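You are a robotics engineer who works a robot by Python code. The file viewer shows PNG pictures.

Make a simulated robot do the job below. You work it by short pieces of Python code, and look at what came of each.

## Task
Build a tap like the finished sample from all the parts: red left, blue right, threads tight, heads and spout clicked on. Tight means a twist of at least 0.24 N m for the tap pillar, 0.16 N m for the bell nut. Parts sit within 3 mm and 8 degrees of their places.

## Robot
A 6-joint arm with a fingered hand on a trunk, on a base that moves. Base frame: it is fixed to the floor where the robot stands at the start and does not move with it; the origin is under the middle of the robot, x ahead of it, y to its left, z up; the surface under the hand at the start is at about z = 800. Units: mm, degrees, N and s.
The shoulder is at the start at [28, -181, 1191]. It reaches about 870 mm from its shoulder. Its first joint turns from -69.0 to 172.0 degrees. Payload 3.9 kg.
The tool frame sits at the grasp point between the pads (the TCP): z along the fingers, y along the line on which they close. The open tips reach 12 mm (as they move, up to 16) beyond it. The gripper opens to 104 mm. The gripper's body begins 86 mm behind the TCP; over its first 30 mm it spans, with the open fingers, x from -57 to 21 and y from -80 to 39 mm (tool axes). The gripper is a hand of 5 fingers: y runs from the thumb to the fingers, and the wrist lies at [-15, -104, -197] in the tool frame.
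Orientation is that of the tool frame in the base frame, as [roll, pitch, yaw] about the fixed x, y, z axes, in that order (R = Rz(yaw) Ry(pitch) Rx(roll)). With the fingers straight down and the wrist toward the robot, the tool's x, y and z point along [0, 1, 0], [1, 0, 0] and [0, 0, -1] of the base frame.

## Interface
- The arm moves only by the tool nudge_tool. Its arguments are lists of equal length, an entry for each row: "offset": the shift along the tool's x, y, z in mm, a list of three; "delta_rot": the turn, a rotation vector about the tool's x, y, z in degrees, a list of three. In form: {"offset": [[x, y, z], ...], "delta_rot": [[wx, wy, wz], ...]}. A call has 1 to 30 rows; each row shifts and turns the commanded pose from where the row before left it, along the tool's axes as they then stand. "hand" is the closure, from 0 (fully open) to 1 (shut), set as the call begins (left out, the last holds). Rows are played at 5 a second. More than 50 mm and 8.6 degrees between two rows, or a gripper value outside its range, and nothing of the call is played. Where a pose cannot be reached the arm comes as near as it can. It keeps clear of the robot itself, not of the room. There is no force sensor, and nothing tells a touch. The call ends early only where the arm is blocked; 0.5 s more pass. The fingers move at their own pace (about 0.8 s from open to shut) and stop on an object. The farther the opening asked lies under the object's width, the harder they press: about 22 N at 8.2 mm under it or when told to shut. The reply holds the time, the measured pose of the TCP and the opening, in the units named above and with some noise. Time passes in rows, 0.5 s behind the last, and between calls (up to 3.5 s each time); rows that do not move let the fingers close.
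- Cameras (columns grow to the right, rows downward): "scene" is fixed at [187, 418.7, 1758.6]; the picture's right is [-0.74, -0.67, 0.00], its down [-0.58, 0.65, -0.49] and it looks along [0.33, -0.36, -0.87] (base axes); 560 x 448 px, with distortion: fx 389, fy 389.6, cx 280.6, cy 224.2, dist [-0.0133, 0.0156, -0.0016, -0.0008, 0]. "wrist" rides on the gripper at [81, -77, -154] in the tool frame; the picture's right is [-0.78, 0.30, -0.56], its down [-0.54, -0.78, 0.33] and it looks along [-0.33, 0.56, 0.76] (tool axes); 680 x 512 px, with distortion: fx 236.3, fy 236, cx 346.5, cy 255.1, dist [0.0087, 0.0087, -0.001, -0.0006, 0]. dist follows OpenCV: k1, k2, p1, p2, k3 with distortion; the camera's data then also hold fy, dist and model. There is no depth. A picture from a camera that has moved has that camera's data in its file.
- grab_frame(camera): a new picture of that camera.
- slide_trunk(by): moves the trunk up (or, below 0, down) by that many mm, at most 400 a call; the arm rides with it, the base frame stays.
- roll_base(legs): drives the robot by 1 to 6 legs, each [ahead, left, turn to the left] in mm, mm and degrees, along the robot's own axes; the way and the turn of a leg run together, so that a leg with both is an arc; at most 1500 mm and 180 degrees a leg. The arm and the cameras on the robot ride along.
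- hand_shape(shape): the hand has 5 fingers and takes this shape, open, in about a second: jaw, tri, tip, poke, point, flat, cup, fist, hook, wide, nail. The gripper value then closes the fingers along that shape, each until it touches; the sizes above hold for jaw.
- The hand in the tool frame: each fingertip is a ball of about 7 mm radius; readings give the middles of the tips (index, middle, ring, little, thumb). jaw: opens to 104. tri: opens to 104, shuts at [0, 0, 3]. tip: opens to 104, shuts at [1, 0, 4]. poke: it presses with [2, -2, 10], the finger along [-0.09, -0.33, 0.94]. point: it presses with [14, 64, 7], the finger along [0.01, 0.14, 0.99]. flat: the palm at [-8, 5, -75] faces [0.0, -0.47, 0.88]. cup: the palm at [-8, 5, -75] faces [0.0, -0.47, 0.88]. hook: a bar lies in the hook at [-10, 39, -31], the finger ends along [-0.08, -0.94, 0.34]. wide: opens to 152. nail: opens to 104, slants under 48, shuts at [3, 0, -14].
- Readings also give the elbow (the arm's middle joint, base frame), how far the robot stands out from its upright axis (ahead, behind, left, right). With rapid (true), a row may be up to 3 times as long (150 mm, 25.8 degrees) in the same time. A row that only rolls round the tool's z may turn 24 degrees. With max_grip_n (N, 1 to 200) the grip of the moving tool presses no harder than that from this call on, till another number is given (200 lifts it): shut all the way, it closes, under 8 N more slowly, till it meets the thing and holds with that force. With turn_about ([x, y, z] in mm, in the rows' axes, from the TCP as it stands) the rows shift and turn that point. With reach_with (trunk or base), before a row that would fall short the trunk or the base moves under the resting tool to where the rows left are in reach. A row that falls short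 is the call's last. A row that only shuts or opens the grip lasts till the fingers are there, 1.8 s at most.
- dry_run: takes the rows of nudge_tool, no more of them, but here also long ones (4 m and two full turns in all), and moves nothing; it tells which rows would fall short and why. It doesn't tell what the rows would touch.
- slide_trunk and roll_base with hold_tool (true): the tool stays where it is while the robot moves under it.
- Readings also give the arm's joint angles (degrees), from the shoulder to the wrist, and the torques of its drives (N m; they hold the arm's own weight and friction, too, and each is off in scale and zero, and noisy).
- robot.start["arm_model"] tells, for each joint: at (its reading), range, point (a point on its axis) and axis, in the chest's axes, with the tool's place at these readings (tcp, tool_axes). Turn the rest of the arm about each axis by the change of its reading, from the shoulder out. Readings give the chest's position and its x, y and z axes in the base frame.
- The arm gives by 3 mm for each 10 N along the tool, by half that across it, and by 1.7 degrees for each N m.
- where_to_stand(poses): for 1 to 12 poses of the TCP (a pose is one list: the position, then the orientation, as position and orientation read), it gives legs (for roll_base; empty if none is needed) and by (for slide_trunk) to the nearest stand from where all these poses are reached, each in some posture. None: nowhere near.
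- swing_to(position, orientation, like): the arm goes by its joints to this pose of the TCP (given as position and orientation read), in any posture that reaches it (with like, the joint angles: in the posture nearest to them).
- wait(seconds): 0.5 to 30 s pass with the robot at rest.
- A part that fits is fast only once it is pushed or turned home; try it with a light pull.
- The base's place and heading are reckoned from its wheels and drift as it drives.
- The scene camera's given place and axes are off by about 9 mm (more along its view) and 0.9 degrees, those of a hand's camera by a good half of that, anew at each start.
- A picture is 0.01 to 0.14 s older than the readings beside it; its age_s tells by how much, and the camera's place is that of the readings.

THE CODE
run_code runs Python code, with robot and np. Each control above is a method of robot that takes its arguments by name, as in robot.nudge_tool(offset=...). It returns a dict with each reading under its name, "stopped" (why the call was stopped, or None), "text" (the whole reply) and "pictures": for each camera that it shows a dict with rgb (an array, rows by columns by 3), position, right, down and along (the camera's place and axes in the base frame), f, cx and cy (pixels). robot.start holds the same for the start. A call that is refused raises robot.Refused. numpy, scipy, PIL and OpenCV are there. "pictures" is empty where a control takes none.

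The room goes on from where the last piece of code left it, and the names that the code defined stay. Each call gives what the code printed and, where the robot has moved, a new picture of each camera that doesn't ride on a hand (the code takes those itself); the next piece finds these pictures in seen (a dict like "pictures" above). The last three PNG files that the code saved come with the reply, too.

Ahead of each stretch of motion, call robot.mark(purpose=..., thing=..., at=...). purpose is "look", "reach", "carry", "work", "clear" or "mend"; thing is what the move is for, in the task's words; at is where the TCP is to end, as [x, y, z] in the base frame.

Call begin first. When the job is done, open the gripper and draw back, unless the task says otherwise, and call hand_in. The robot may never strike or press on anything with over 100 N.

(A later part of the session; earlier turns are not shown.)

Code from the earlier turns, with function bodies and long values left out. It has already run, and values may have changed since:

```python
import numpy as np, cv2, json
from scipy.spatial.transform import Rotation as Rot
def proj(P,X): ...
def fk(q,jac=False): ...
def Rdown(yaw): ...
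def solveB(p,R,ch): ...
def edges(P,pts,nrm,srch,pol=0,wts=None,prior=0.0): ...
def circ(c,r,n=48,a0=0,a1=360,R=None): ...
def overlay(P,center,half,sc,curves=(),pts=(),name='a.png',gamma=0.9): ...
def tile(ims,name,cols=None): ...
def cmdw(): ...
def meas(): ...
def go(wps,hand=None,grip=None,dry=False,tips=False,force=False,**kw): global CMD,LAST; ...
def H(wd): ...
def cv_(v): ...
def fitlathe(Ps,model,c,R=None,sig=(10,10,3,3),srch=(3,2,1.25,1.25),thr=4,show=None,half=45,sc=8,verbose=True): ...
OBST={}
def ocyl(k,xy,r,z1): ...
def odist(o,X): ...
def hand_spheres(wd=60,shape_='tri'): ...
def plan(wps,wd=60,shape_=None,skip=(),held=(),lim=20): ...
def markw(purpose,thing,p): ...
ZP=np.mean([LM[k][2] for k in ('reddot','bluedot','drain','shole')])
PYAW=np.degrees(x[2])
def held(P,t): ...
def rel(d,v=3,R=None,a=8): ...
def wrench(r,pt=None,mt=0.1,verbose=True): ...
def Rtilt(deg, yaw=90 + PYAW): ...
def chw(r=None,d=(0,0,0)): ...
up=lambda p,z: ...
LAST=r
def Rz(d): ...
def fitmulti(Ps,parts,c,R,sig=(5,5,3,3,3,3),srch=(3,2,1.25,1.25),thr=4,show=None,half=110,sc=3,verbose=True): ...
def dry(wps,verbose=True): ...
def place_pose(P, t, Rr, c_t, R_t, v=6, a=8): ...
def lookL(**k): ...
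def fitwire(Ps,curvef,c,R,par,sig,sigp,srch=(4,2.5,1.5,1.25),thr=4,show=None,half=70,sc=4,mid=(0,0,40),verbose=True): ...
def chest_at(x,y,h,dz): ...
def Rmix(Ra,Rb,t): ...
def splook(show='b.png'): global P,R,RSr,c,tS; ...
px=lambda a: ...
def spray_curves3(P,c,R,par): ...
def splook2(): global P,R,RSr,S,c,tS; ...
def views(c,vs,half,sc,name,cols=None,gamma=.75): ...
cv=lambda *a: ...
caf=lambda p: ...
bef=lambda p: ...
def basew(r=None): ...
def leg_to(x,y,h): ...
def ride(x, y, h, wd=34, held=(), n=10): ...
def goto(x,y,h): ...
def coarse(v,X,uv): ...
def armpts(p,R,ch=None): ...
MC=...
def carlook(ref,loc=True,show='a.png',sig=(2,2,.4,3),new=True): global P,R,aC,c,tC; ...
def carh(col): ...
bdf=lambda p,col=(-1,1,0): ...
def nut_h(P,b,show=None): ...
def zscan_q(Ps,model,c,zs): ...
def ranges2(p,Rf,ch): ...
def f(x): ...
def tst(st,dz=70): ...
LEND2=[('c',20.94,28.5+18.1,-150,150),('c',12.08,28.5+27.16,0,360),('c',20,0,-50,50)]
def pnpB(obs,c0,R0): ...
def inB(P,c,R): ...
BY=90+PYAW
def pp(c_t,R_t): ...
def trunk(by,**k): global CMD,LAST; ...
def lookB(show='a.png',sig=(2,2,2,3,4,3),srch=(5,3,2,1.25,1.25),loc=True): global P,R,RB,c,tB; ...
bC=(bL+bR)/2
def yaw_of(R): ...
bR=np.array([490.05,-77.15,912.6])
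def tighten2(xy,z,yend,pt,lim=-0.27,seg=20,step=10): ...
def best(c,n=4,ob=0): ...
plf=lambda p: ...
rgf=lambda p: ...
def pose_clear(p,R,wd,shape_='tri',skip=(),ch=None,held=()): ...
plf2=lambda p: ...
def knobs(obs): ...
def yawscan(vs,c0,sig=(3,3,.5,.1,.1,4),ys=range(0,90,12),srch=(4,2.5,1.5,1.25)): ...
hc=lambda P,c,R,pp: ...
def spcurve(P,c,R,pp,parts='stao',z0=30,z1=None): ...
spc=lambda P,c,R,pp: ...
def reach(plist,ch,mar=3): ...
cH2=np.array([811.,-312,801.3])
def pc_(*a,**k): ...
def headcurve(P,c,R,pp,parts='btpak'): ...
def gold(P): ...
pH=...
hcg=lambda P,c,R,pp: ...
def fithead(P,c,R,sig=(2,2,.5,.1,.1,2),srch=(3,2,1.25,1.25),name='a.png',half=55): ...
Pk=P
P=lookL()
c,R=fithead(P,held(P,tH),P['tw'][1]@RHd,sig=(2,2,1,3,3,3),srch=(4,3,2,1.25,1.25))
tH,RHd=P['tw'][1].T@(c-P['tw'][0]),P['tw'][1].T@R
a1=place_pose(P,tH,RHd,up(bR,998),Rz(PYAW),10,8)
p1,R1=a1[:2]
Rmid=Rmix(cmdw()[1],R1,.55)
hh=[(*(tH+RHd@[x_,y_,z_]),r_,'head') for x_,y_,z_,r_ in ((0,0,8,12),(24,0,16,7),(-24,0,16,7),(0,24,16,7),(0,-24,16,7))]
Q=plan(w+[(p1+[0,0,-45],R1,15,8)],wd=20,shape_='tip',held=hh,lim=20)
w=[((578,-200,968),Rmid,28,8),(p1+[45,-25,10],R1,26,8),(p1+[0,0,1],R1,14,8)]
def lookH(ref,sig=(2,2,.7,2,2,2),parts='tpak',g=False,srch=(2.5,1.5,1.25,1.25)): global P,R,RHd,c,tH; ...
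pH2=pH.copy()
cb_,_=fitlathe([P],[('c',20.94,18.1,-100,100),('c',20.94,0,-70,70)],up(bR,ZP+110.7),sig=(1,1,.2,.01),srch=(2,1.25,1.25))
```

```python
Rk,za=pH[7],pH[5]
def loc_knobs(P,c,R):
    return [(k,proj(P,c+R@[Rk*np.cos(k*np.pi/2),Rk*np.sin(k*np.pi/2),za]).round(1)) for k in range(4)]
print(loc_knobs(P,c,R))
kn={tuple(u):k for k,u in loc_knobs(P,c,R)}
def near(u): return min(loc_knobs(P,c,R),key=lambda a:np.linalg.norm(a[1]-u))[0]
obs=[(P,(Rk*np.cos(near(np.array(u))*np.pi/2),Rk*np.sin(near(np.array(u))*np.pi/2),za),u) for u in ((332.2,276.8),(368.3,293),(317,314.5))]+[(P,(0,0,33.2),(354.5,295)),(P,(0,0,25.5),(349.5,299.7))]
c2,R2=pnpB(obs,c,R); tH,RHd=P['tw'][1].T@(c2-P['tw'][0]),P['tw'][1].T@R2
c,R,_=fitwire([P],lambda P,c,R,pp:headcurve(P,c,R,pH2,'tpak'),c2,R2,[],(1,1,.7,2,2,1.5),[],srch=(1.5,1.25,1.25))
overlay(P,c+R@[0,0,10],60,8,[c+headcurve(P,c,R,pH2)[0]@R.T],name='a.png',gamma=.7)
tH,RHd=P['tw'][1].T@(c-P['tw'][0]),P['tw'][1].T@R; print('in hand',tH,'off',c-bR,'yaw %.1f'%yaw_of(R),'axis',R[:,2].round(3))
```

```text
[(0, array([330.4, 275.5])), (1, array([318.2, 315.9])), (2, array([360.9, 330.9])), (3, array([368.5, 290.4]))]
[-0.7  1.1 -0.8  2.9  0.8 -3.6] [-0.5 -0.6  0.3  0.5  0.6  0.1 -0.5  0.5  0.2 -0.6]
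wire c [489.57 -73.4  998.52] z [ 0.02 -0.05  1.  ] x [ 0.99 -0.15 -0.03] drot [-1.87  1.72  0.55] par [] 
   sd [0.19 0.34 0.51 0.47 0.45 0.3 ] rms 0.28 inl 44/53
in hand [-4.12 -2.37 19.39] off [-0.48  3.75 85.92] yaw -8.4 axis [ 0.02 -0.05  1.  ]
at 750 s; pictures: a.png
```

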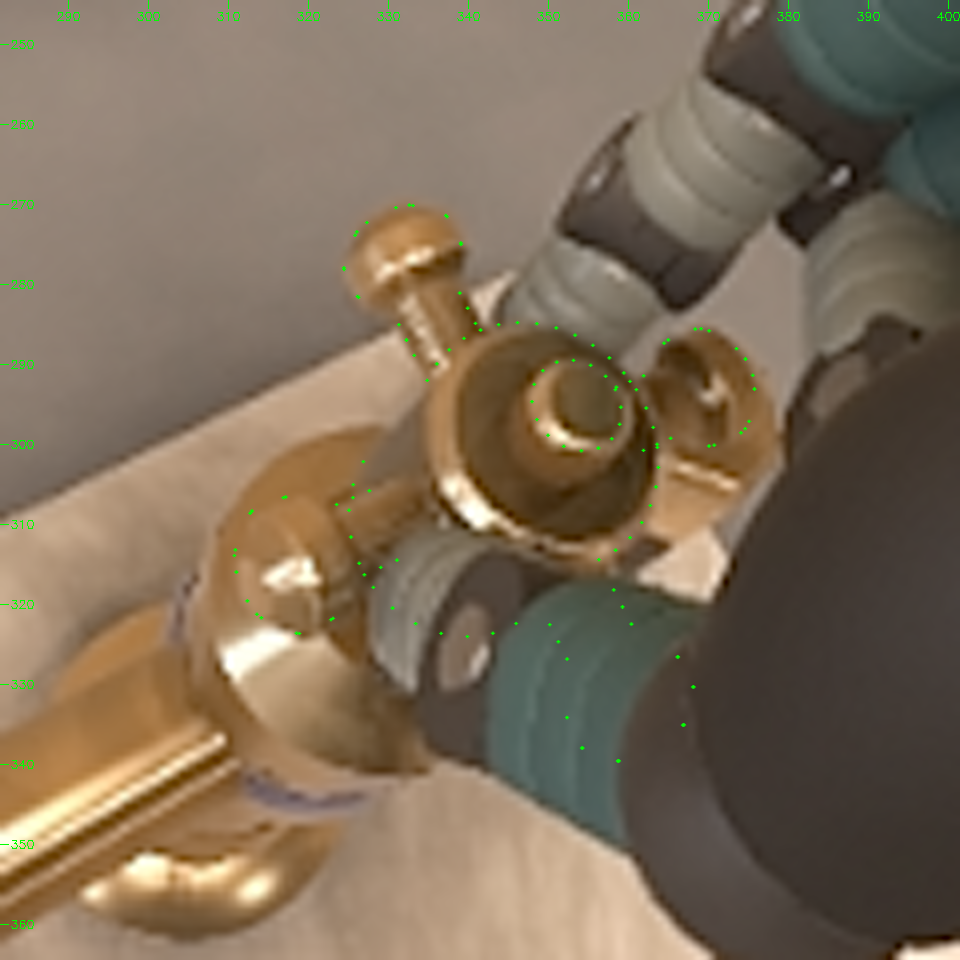

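```python
bR=np.array([490.1,-76.9,912.6])
Rt_=Rot.from_rotvec(0.4*np.cross([0,0,1.],R[:,2])).as_matrix()@Rz(PYAW)
a1=place_pose(P,tH,RHd,up(bR+[0,0.4,0],993.6),Rt_,3,3); go([a1],tips=True)
lookH(up(bR,ZP+139),sig=(1.5,1.5,.7,2,2,2),srch=(2,1.5,1.25))
```

```text
t 750.6 pos [ 490.26  -81.2  1012.5 ] yaw 39.9 dev [2.25 3.65 2.46] rdev [-0.06 -0.11 -0.03] w 15.5 stop None
   q [-7.7, 6.4, 0.0, 137.6, -20.9, -97.7, 58.1] tau [5.11, 2.52, 0.32, 5.81, -1.17, 0.85, -0.02]
   tips [[0.1, 14.3, 3.9], [-7.8, -3.3, -59.0], [-26.1, -4.8, -65.8], [-36.9, -6.3, -70.1], [-0.5, -16.5, 2.5]]
W217
loc W217 [-0.96 -0.79 -1.07  0.02 -0.11 -0.04]  rms 0.22 inl 233/239 ['reddot', 'bluedot', 'smp_blue', 'eF', 'eN', 'eL', 'sNR', 'smp_sNR', 'smp_sFR', 'esN', 'esR']
wire c [489.02 -78.25 993.11] z [ 0.02 -0.    1.  ] x [ 1.   -0.04 -0.02] drot [-1.04  0.03  1.51] par [] 
   sd [0.31 0.48 0.58 0.61 0.63 0.71] rms 0.26 inl 32/36
in hand [-5.12 -2.14 19.13] off [-1.08 -1.35 23.32] yaw -2.4 axis [ 0.02 -0.    1.  ]
at 751 s; pictures: scene, a.png
```

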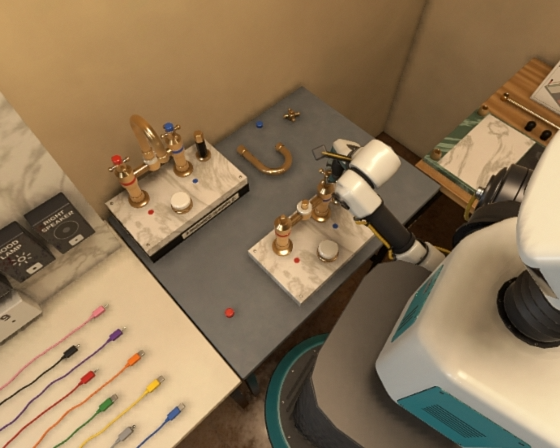

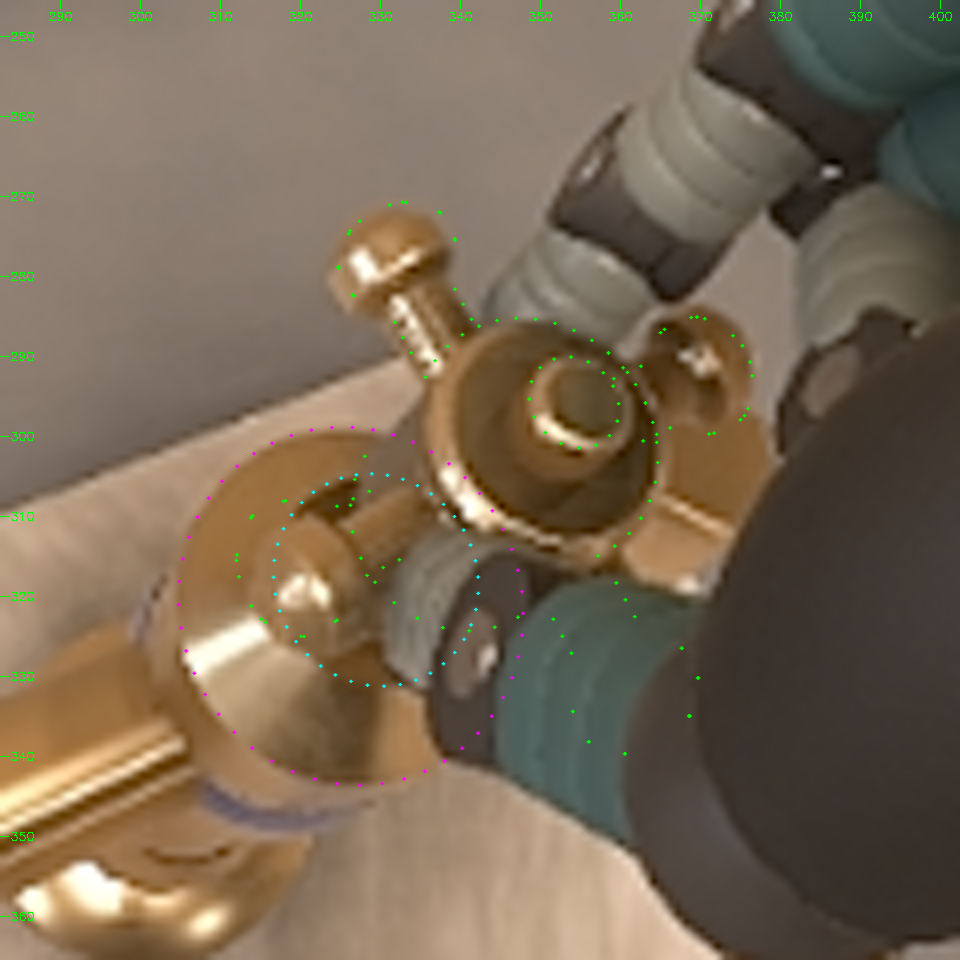

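```python
def hscore(Q,c,R,parts):
    X,T=headcurve(Q,c,R,pH2,parts); Xw=c+X@R.T; uv=proj(Q,Xw); tg=proj(Q,Xw+.1*T@R.T)-uv; nr=np.c_[tg[:,1],-tg[:,0]];nr/=np.linalg.norm(nr,axis=1)[:,None]
    e,st=edges(Q,uv,nr,1.25,prior=.5); ok=Q['mask'][np.clip(uv[:,1].astype(int),0,511),np.clip(uv[:,0].astype(int),0,679)]==0
    return (np.minimum(st,15)*ok*(np.abs(((uv-e)*nr).sum(1))<.7)).sum()
def lookH(ref,sig=(1.5,1.5,.7,2,2,1.5),parts='tpak',new=True,t=None):
    global P,c,R,tH,RHd
    if new: P=lookL()
    M=MC.copy(); M[:300]=0; M[:,:326]=0; P['mask']=M; out=[]
    for dy in (-9,-6,-3,0,3,6,9):
        c_,R_,_=fitwire([P],lambda P,c,R,pp:headcurve(P,c,R,pH2,parts),held(P,tH),P['tw'][1]@RHd@Rz(dy),[],sig,[],srch=(2,1.5,1.25),verbose=False); out.append((hscore(P,c_,R_,parts),c_,R_))
    print([(round(o[0]),round(yaw_of(o[2]),1)) for o in out]); _,c,R=max(out,key=lambda o:o[0])
    overlay(P,c+R@[0,0,10],60,8,[c+headcurve(P,c,R,pH2)[0]@R.T,circ(up(ref,ZP+128.8),20.94,50)],name='a.png',gamma=.7)
    tH,RHd=P['tw'][1].T@(c-P['tw'][0]),P['tw'][1].T@R; print('in hand',tH,'off',c-ref,'yaw %.1f'%yaw_of(R),'axis',R[:,2].round(3))
lookH(up(bR,ZP+139),new=False)
```

```text
[(506, np.float64(-10.6)), (514, np.float64(-9.5)), (467, np.float64(-6.0)), (700, np.float64(0.8)), (668, np.float64(1.1)), (738, np.float64(2.1)), (623, np.float64(3.7))]
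in hand [-5.83 -1.97 18.75] off [-1.57 -1.98 23.5 ] yaw 2.1 axis [0.03 0.02 1.  ]
at 751 s; pictures: a.png
```

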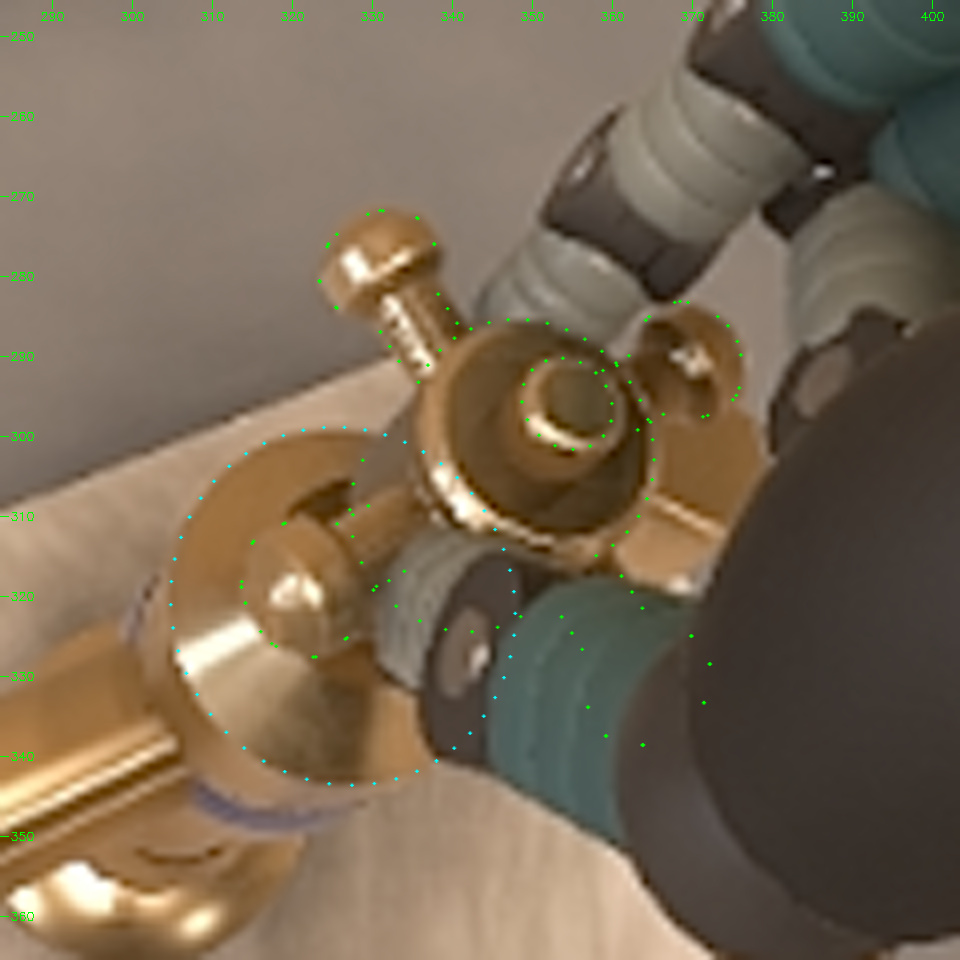

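```python
pc,Rc=cmdw(); Rn_=Rz(-4)@Rc
go([(pc+[1.0,1.6,-1],Rn_,3,5),(pc+[1.0,1.6,-10],Rn_,2.3,5)],tips=True); x=wrench(LAST); lookH(up(bR,ZP+139))
```

```text
t 752.1 pos [ 490.48  -79.5  1003.1 ] yaw 36.0 dev [1.47 3.75 3.06] rdev [-0.2  -0.08  0.05] w 15.5 stop None
   q [-7.3, 2.7, 0.0, 135.1, -25.8, -96.1, 59.2] tau [5.17, 1.68, 0.29, 5.63, -1.23, 0.84, -0.03]
   tips [[0.1, 14.3, 3.9], [-7.8, -3.3, -59.0], [-26.1, -4.8, -65.8], [-36.9, -6.3, -70.1], [0.0, -17.2, 1.8]]
   F [ 0.3 -1.   0.1] M [-0.01 -0.05  0.03] sd Mz 0.08 dtau [-0.69 -0.21  0.1  -0.2   0.15 -0.01]
W218
loc W218 [-1.12  0.   -0.45  0.02 -0.09 -0.  ]  rms 0.15 inl 226/236 ['reddot', 'bluedot', 'smp_blue', 'eF', 'eR', 'eN', 'sNR', 'esN', 'esR']
[(473, np.float64(-12.5)), (621, np.float64(-6.1)), (751, np.float64(-3.8)), (754, np.float64(-2.5)), (726, np.float64(-2.3)), (565, np.float64(3.2)), (464, np.float64(7.0))]
in hand [-5.29 -2.02 19.03] off [ 0.1   0.48 13.83] yaw -2.5 axis [0.02 0.   1.  ]
at 752 s; pictures: scene, a.png
```

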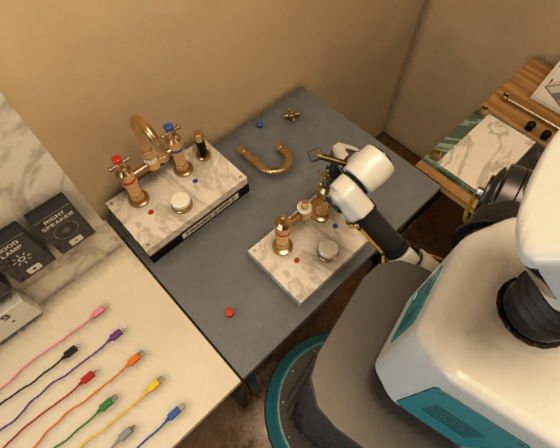

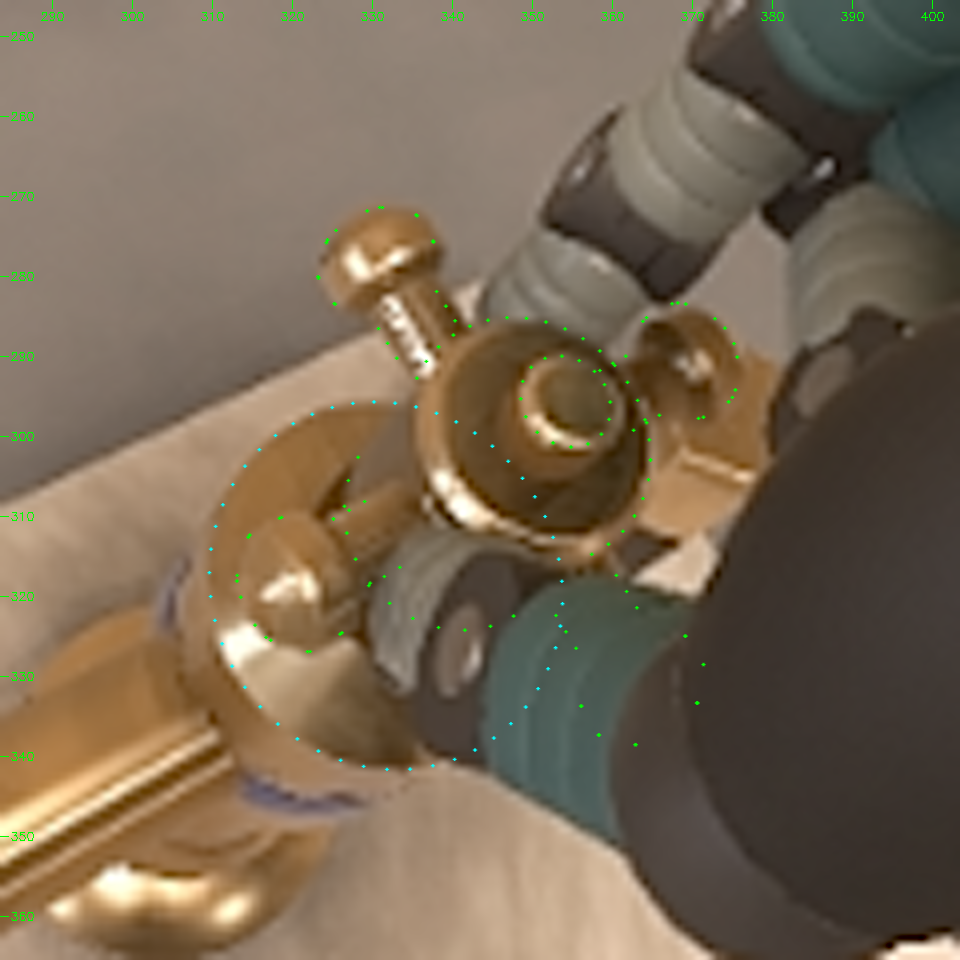

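```python
markw('work','cross head',up(bR,989))
go([rel([0,-0.2,-17],3.4)],tips=True); x=wrench(LAST); lookH(up(bR,ZP+139),sig=(1.5,1.5,1.5,1.5,1.5,1.5)); print(P['tw'][0])
```

```text
t 753.7 pos [490.28 -79.7  989.9 ] yaw 36.0 dev [1.27 3.75 6.86] rdev [-0.28 -0.63 -0.06] w 16.0 stop None
   q [-9.5, 3.1, 0.0, 133.6, -25.4, -92.5, 61.4] tau [2.66, 2.44, 0.36, 3.82, -0.71, -0.07, -0.11]
   tips [[0.1, 14.3, 3.9], [-7.8, -3.3, -59.0], [-26.1, -4.8, -65.8], [-36.9, -6.3, -70.1], [0.4, -17.2, 2.1]]
   F [-0.5 -1.4 -5.6] M [ 0.04 -0.03 -0.01] sd Mz 0.08 dtau [-2.88  0.45 -1.95  0.37 -0.75 -0.09]
W219
loc W219 [-1.44 -0.4  -0.48  0.05 -0.13 -0.04]  rms 0.16 inl 204/213 ['reddot', 'bluedot', 'smp_blue', 'eF', 'eN', 'sNR', 'smp_sNR', 'smp_sFR', 'esN', 'esR']
[(457, np.float64(-12.6)), (430, np.float64(-7.4)), (642, np.float64(-5.1)), (682, np.float64(-3.7)), (460, np.float64(-1.5)), (514, np.float64(4.3)), (455, np.float64(5.9))]
in hand [-4.12 -2.67 18.09] off [0.1  0.95 1.45] yaw -3.7 axis [-0.01 -0.02  1.  ]
[490.66 -78.16 989.85]
at 754 s; pictures: scene, a.png
```

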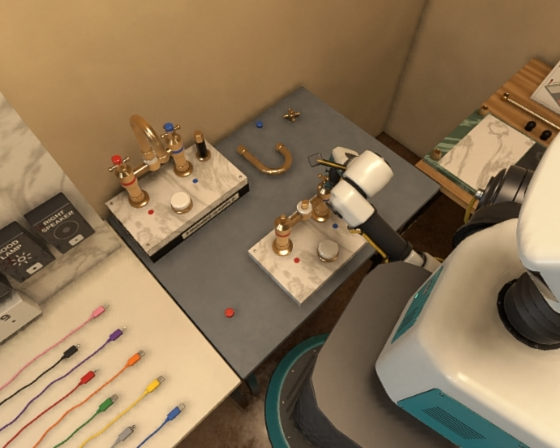

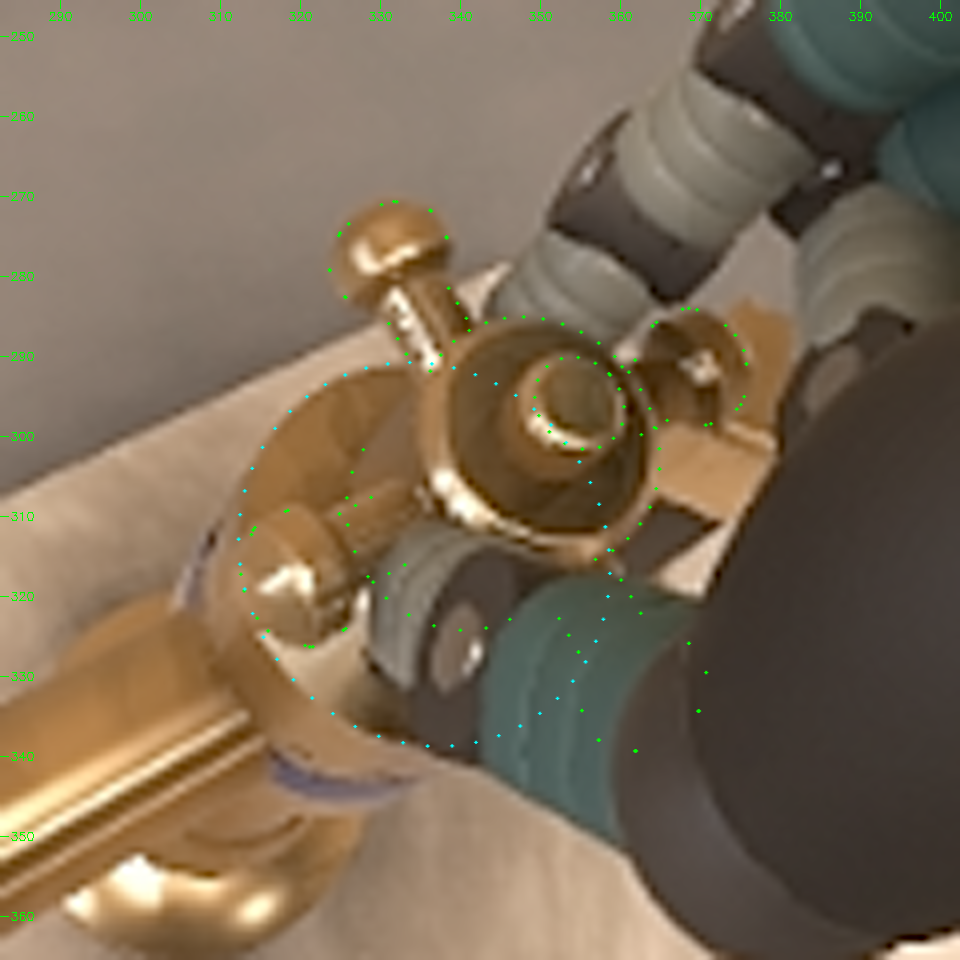

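```python
go([rel([0,0,-12],3)],tips=True); x=wrench(LAST); lookH(up(bR,ZP+139),sig=(1.5,1.5,1.5,1.5,1.5,1.5)); print(P['tw'][0])
```

```text
t 755.0 pos [489.66 -80.69 984.4 ] yaw 36.0 dev [ 0.66  2.76 13.36] rdev [-0.2  -1.07 -0.12] w 16.5 stop None
   q [-10.7, 3.7, 0.0, 132.9, -25.0, -90.6, 62.7] tau [-1.1, 0.39, 0.27, 0.15, 0.26, -1.04, -0.37]
   tips [[1.1, 11.9, 4.9], [-7.8, -3.3, -59.0], [-26.1, -4.8, -65.8], [-36.9, -6.3, -70.1], [2.8, -18.5, 3.1]]
   F [ -0.   -1.9 -15.7] M [-0.   -0.06  0.08] sd Mz 0.08 dtau [-6.46 -1.72 -5.73  1.36 -1.71 -0.35]
W220
loc W220 [-1.07  0.15  0.11  0.06 -0.14 -0.11]  rms 0.15 inl 199/210 ['reddot', 'bluedot', 'smp_blue', 'eF', 'eN', 'sNR', 'smp_sNR', 'smp_sFR', 'esN', 'esR']
[(332, np.float64(-12.8)), (479, np.float64(-8.5)), (474, np.float64(-6.6)), (520, np.float64(-5.3)), (369, np.float64(-0.7)), (313, np.float64(2.4)), (405, np.float64(6.2))]
in hand [-3.64 -2.5  17.63] off [ 0.19 -0.05 -3.56] yaw -5.3 axis [-0.02 -0.    1.  ]
[490.22 -79.23 984.25]
at 755 s; pictures: scene, a.png
```

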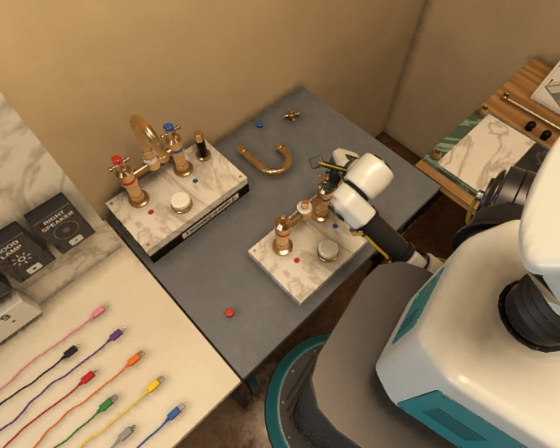

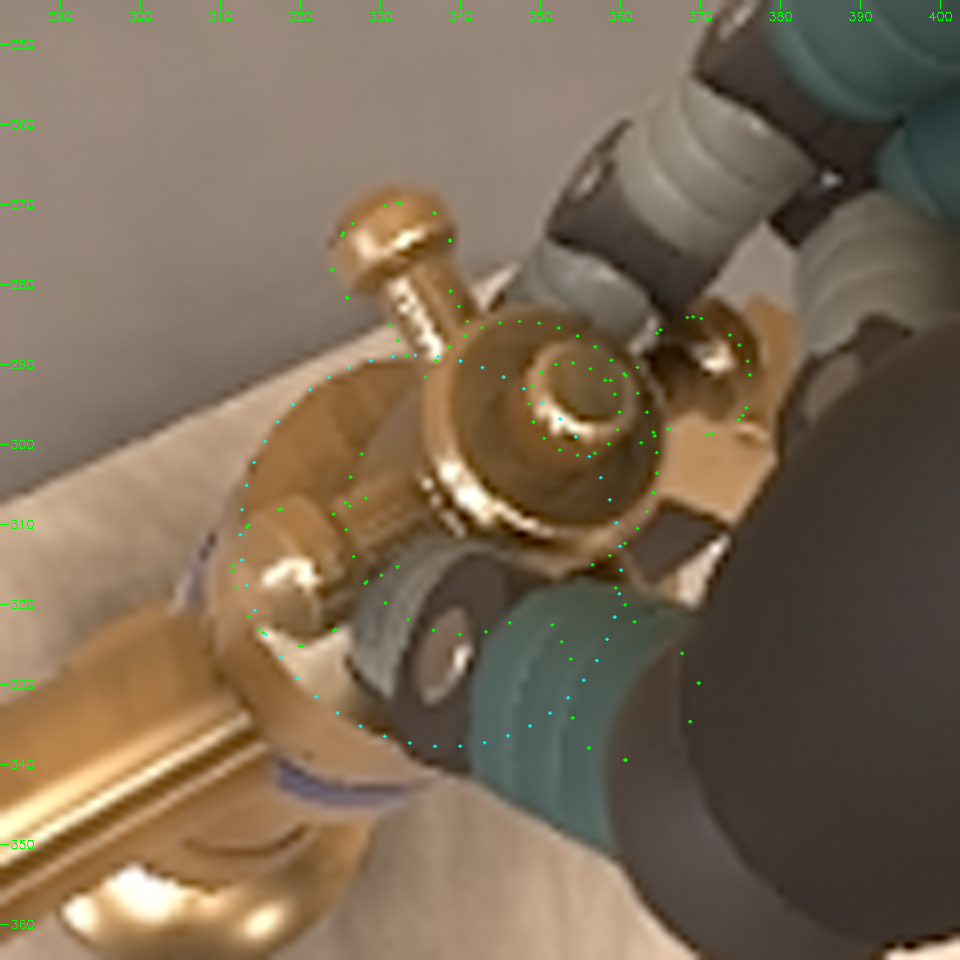

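```python
def headz(P,b,name=None,y0=PYAW,mask=True):
    M=MC.copy(); M[:300]=0; M[:,:326]=0; P['mask']=M if mask is True else mask; out=[]
    cb_,_=fitlathe([P],[('c',20.94,18.1,-110,110),('c',20.94,0,-70,70)],up(b,ZP+110.7),sig=(1,1,.05,.01),srch=(2,1.25,1.25),verbose=False)
    for z in (137.5,139.5,141.5,143.5):
      for dy in (-4,0,4):
        c_,R_,_=fitwire([P],lambda P,c,R,pp:headcurve(P,c,R,pH2,'tpak'),up(cb_,ZP+z),Rz(y0+dy),[],(.25,.25,2,.7,.7,3),[],srch=(2,1.5,1.25),verbose=False); out.append((hscore(P,c_,R_,'tpak'),c_,R_))
    out.sort(key=lambda o:-o[0]); s,c,R=out[0]; print('head z %.2f yaw %.1f'%(c[2]-ZP,yaw_of(R)),(c-cb_)[:2],R[:,2].round(3),'nut',(cb_-b)[:2],[(round(o[0]),round(o[1][2]-ZP,1)) for o in out[:4]])
    return overlay(P,c+R@[0,0,10],55,7,[c+headcurve(P,c,R,pH2)[0]@R.T],name=name,gamma=.7)
tile([headz(cv_(v),bR) for v in ('W219','W220')],'a.png',2)
```

```text
head z 140.17 yaw -5.1 [-0.06  0.08] [-0.01 -0.01  1.  ] nut [-0.12  0.14] [(592, np.float64(140.2)), (579, np.float64(138.7)), (573, np.float64(139.8)), (561, np.float64(139.6))]
head z 139.93 yaw -4.1 [0.14 0.03] [-0.01 -0.    1.  ] nut [-0.13  0.31] [(640, np.float64(139.9)), (599, np.float64(139.4)), (583, np.float64(139.0)), (579, np.float64(140.3))]
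at 755 s; pictures: a.png
```

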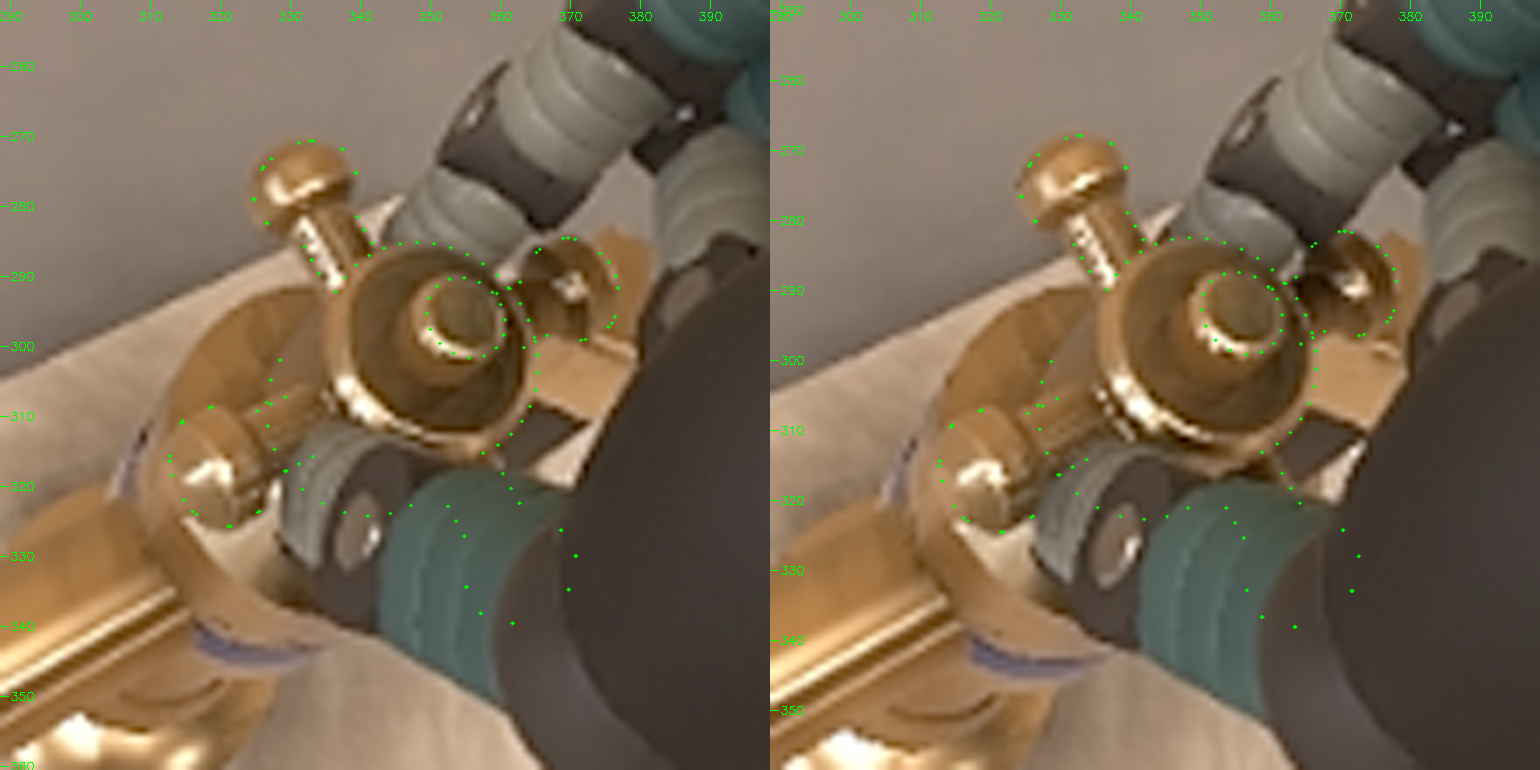

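```python
go([rel([0,0,17.5],3.5)],tips=True); x=wrench(LAST); P=lookL(); print(P['tw'][0])
def bandz(P,b):
    cb_,_=fitlathe([P],[('c',20.94,18.1,-110,110),('c',20,-7.2,-60,60),('c',20,-16.7,-60,60)],up(b,ZP+111.5),sig=(.3,.3,3,.01),srch=(3,2,1.25,1.25),verbose=False); print('nut z %.2f'%(cb_[2]-ZP),(cb_-b)[:2]); return cb_[2]-ZP
P['mask']=MC; bandz(P,bR); Q=cv_('W220'); Q['mask']=MC; bandz(Q,bR)
im=headz(P,bR); tile([headz(Q,bR),im],'a.png',2)
```

```text
t 756.4 pos [490.47 -80.1  989.1 ] yaw 35.8 dev [1.46 3.35 0.56] rdev [-0.2  -0.08 -0.15] w 16.0 stop None
   q [-9.2, 2.9, 0.0, 133.7, -25.6, -93.2, 61.0] tau [7.26, 3.91, 0.26, 8.2, -2.09, 1.2, 0.04]
   tips [[2.1, 12.6, 3.7], [-7.8, -3.3, -59.0], [-26.1, -4.8, -65.8], [-36.9, -6.3, -70.1], [2.1, -18.6, 2.6]]
   F [-1.  -1.8  6.8] M [ 0.03 -0.    0.04] sd Mz 0.08 dtau [ 1.69  1.97  2.46 -1.02  0.53  0.06]
W221
loc W221 [-1.35  0.55 -0.3  -0.03 -0.1   0.01]  rms 0.21 inl 203/214 ['reddot', 'bluedot', 'smp_blue', 'eF', 'eN', 'sNR', 'smp_sNR', 'smp_sFR', 'esN', 'esR']
[491.57 -78.7  990.18]
nut z 115.41 [ 0.13 -0.07]
nut z 110.20 [ 0.02 -0.04]
head z 140.89 yaw -1.0 [0.11 0.01] [0.01 0.   1.  ] nut [ 0.26 -0.75] [(615, np.float64(140.9)), (610, np.float64(141.1)), (589, np.float64(141.4)), (462, np.float64(143.2))]
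head z 139.93 yaw -4.1 [0.14 0.03] [-0.01 -0.    1.  ] nut [-0.13  0.31] [(640, np.float64(139.9)), (599, np.float64(139.4)), (583, np.float64(139.0)), (579, np.float64(140.3))]
at 756 s; pictures: scene, a.png
```

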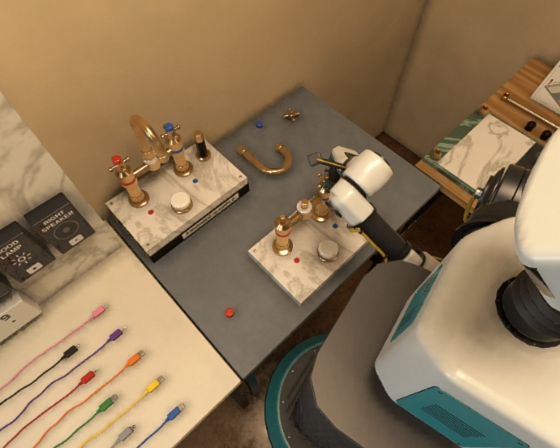

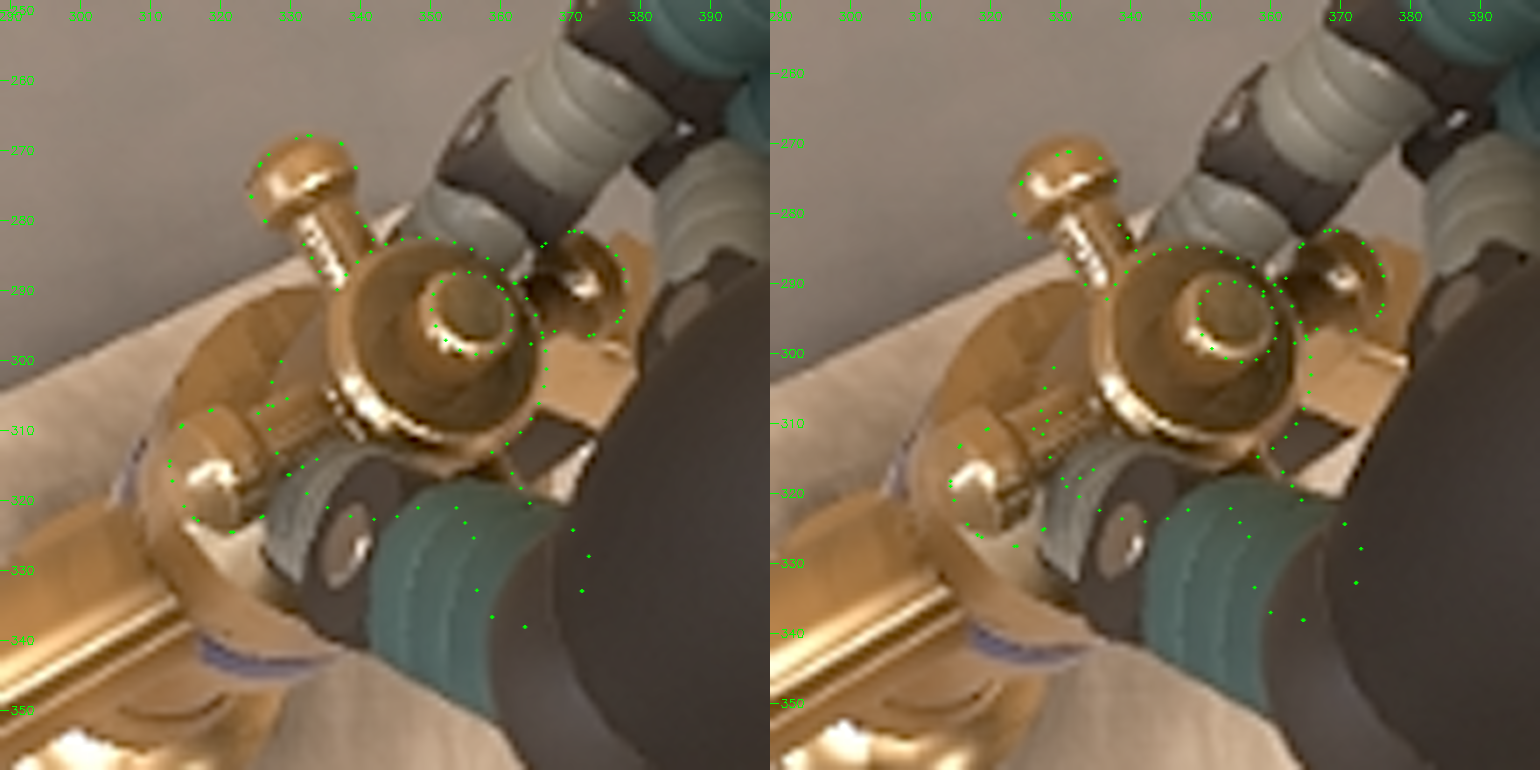

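```python
go([rel([0,0,-12],3)],tips=True); x=wrench(LAST); P=lookL(); print(P['tw'][0]); P['mask']=MC; bandz(P,bR); headz(P,bR,'a.png')
P['mask']=None
cc,RR=fitmulti([P],[((0,0,0),[('c',7.75,59.7,0,360),('c',18.86,30.8+7.4,0,360)]),((75,0,0),LEND2[:2])],bC,Rz(BY),sig=(2,2,2,.5,1,.5),show='b.png',half=130,sc=3); print(cc-bC)
```

```text
t 757.4 pos [490.36 -80.9  984.6 ] yaw 35.8 dev [1.35 2.55 8.06] rdev [-0.3  -0.77 -0.29] w 16.1 stop None
   q [-10.4, 3.2, 0.0, 133.0, -25.6, -91.1, 62.2] tau [2.07, 1.4, 0.28, 3.09, -0.21, -0.08, -0.23]
   tips [[2.1, 12.6, 3.7], [-7.8, -3.3, -59.0], [-26.1, -4.8, -65.8], [-36.9, -6.3, -70.1], [2.2, -18.2, 1.3]]
   F [ 0.1 -0.3 -7.8] M [ 0.02 -0.04  0.13] sd Mz 0.08 dtau [-3.33 -0.6  -2.77  0.89 -0.75 -0.21]
W222
loc W222 [-0.69 -0.42 -1.    0.04 -0.06 -0.03]  rms 0.23 inl 214/217 ['reddot', 'bluedot', 'smp_blue', 'eF', 'eR', 'eN', 'sNR', 'smp_sNR', 'smp_sFR', 'esN', 'esR']
[490.47 -79.59 984.71]
nut z 112.77 [ 0.18 -0.01]
head z 139.67 yaw -3.6 [0.12 0.05] [-0.  0.  1.] nut [ 0.64 -0.29] [(702, np.float64(139.7)), (665, np.float64(140.5)), (618, np.float64(139.5)), (604, np.float64(140.5))]
fit c [495.24  -2.14 912.43] rpy [-0.17 -0.18 86.76] sd [0.21 0.14 0.24 0.17 0.24 0.07] rms 0.22 [(46, 50), (47, 48)]
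[-0.21 -0.04 -0.17]
at 757 s; pictures: scene, a.png, b.png
```

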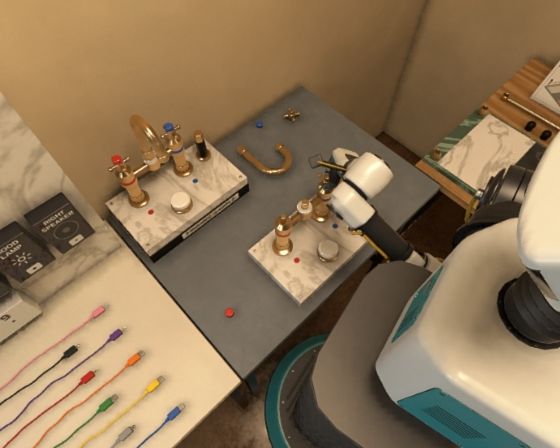

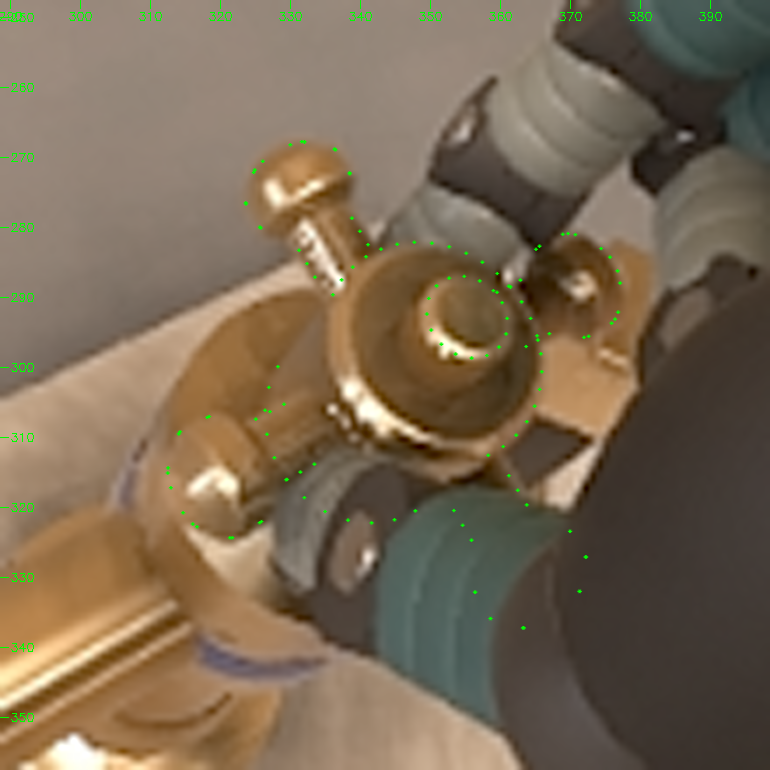

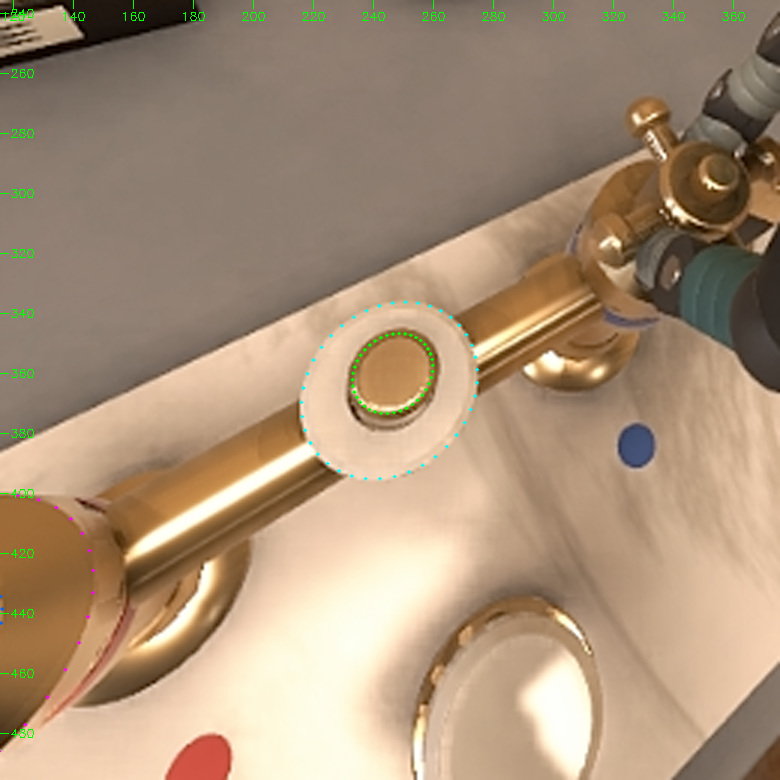

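```python
ocyl('headR',bR,29,ZP+163); ocyl('postR',bR,12,ZP+173)
def ride2(x,y,h,p=None,R=None,dz0=None,dz1=None,wd=40,shape_='tip',held=(),n=12,lim=35):
    x0,y0,h0=basew(); a,l,t=leg_to(x,y,h); ch=chw()
    if p is None: p,R=meas()
    q=solveB(p,R,ch); pt=np.array(fk(q,True)[3])@ch[1].T+ch[0]; hs=hand_spheres(wd,shape_)+list(held)
    X=[np.array(p)+np.array([s[:3] for s in hs],float)@R.T]; rr=[s[3] for s in hs]; nm=[s[4] for s in hs]
    for a_,b_,r_,n_ in ((pt[1],pt[2],55,'upper'),(pt[2],pt[3],52,'elbow'),(pt[3],pt[4],45,'fore'),(pt[4],np.array(p)+R@[-15,-70,-150],42,'wrist')):
        X.append(a_+(b_-a_)*np.linspace(0,1,7)[:,None]); rr+=[r_]*7; nm+=[n_]*7
    X=np.concatenate(X); rr=np.array(rr); Xl=(X-[x0,y0,0])@Rz(h0); pl=Rz(-h0)@(np.array(p)-[x0,y0,0]); best={}
    for s in np.linspace(0,1,n+1):
        th=np.radians(t*s); V=np.eye(2)*s if abs(t)<1e-3 else np.array([[np.sin(th),np.cos(th)-1],[1-np.cos(th),np.sin(th)]])/np.radians(t)
        b=np.array([x0,y0,0])+Rz(h0)@np.r_[V@[a,l],0]; Rb=Rz(h0+t*s); Xw=b+Xl@Rb.T
        for k,o in OBST.items():
            d=odist(o,Xw)-rr; j=d.argmin()
            if d[j]<lim and d[j]<best.get(k,(1e9,))[0]: best[k]=(round(d[j]),nm[j],round(s,1))
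        best['leg']=min(best.get('leg',1e9),round(np.hypot(b[0]-379,b[1]-345)-294))
        T_=b+np.array([(153,75,0),(153,-75,0),(141,-119,0),(112,-148,0),(141,119,0)])@Rb.T; best['torso']=min(best.get('torso',1e9),round((318+.0635*T_[:,1]-T_[:,0]).min()))
    print('ride end',(b+Rb@pl).round(),'yaw %.0f'%yaw_of(Rb@Rz(-h0)@R),best,[a,l,t])
FST=(95,35,26)
pc,Rc=cmdw()
w=[(None,3),(pc+[0,0,50],Rc,12,8),((560,-120,1035),Rtilt(12,50),26,8),((640,-200,1020),Rtilt(4,72),30,8)]
Q=plan(w,wd=46,shape_='tip',lim=15,skip=('headR',)); dry(w); ride2(*FST,p=np.array([640,-200,1020.]),R=Rtilt(4,72))
for dz in (70,35,0):
    ch2=chest_at(*FST,dz); print(dz,[pc_(up(cH2,z),Rdown(104),40,'tip',skip=('table','head2'),ch=ch2) for z in (930,860,821)])
```

```text
model q min [ -11.    5.  106.  -23. -102.   38.] max [  9.  45. 138.  28. -79.  65.] bad []
clear bellR/tip -2@2, postR/tip 5@0, postR/thumb 9@3, postR/curl 11@2, brB/tip 12@2, stemR/tip 12@4, bellR/thumb 14@0, cartR/tip 15@2
16 rows
16 every row is in reach
ride end [ 727. -163. 1020.] yaw 89 {'leg': 35, 'torso': 43} [-43.0, -136.4, 17.37]
70 ["q[29, 45, 53, -56] [(37, 'wall', 'curl'), (133, 'bluecap', 'tip')]", '-', '-']
35 ["q[26, 49, 62, -60] [(37, 'wall', 'curl'), (133, 'bluecap', 'tip')]", "q[30, 43, 47, -52] [(37, 'wall', 'curl'), (86, 'bluecap', 'tip')]", "q[38, 40, 31, -45] [(37, 'wall', 'curl'), (76, 'bluecap', 'tip')]"]
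0 ["q[25, 53, 68, -63] [(37, 'wall', 'curl'), (133, 'bluecap', 'tip')]", "q[26, 47, 58, -56] [(37, 'wall', 'curl'), (86, 'bluecap', 'tip')]", "q[29, 44, 50, -51] [(37, 'wall', 'curl'), (76, 'bluecap', 'tip')]"]
at 757 s; pictures: scene
```

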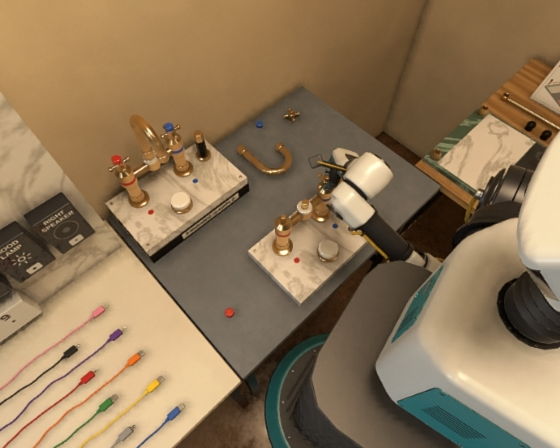

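```python
markw('clear','cross head',up(bR,1030))
go([rel([0,0,6],6)])
w=[(None,3),(pc+[0,0,50],Rc,12,8)]; go(w,hand=H(46),tips=True)
P=lookL(); P['mask']=MC; bandz(P,bR); headz(P,bR,'a.png',mask=cv_('W213')['mask'])
markw('reach','cross head',up(cH2,821))
go([((560,-120,1035),Rtilt(12,50),26,8),((640,-200,1020),Rtilt(4,72),30,8)])
goto(*FST); P=lookL(stand=True,srch=(12,8,5,3,2,1.25),show='b.png'); print(basew())
```

```text
t 757.9 pos [489.46 -80.99 984.9 ] yaw 35.7 dev [0.45 2.46 2.36] rdev [-0.24 -0.36 -0.31] w 16.0 stop None
   q [-10.1, 3.3, 0.0, 133.2, -25.4, -92.0, 61.9] tau [4.81, 1.81, 0.24, 5.47, -1.02, 0.38, -0.19]
t 760.7 pos [ 490.56  -81.   1030.5 ] yaw 35.9 dev [1.55 2.45 3.96] rdev [-0.3  -0.28 -0.11] w 45.4 stop None
   q [-3.6, 3.6, 0.0, 138.0, -25.3, -102.1, 56.9] tau [6.14, 2.12, 0.23, 5.33, -1.0, 0.61, -0.07]
   tips [[1.0, 29.7, 4.2], [-8.0, -3.6, -48.3], [-25.1, -7.1, -55.6], [-36.8, -7.9, -61.9], [-0.6, -31.5, 3.3]]
W223
loc W223 [-1.31  0.02 -0.44  0.07 -0.13 -0.02]  rms 0.17 inl 246/255 ['reddot', 'bluedot', 'smp_blue', 'eF', 'eR', 'eN', 'eL', 'sFL', 'sFR', 'sNR', 'smp_sNR', 'smp_sFR', 'esN', 'esR']
nut z 113.05 [ 0.38 -0.  ]
head z 140.35 yaw -3.3 [-0.01  0.01] [-0.   -0.01  1.  ] nut [ 0.79 -0.62] [(818, np.float64(140.3)), (729, np.float64(140.8)), (713, np.float64(141.8)), (700, np.float64(140.6))]
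t 762.8 pos [ 641.21 -196.78 1027.5 ] yaw 71.9 dev [1.21 3.22 7.5 ] rdev [-0.09 -0.28 -0.09] w 45.2 stop None
   q [9.9, 44.7, 0.0, 107.9, 27.4, -80.8, 39.4] tau [9.75, 11.37, 0.21, 4.84, -1.19, 0.72, -0.08]
765.0 [111.1, 39.5, 26.9] None [ 730.7  -163.93 1026.4 ] [ 730.52 -167.38 1018.91]
W224
loc W224 [ 0.06 -0.05 -0.1   0.04 -0.03  0.04] [-9.96 -7.83 -0.41] rms 0.26 inl 81/85 ['smp_blue', 'smp_sNR', 'smp_sFR', 'esN', 'esR']
(np.float64(101.43953449490178), np.float64(34.48242129807547), np.float64(26.485387521616524))
at 765 s; pictures: scene, a.png, b.png
```

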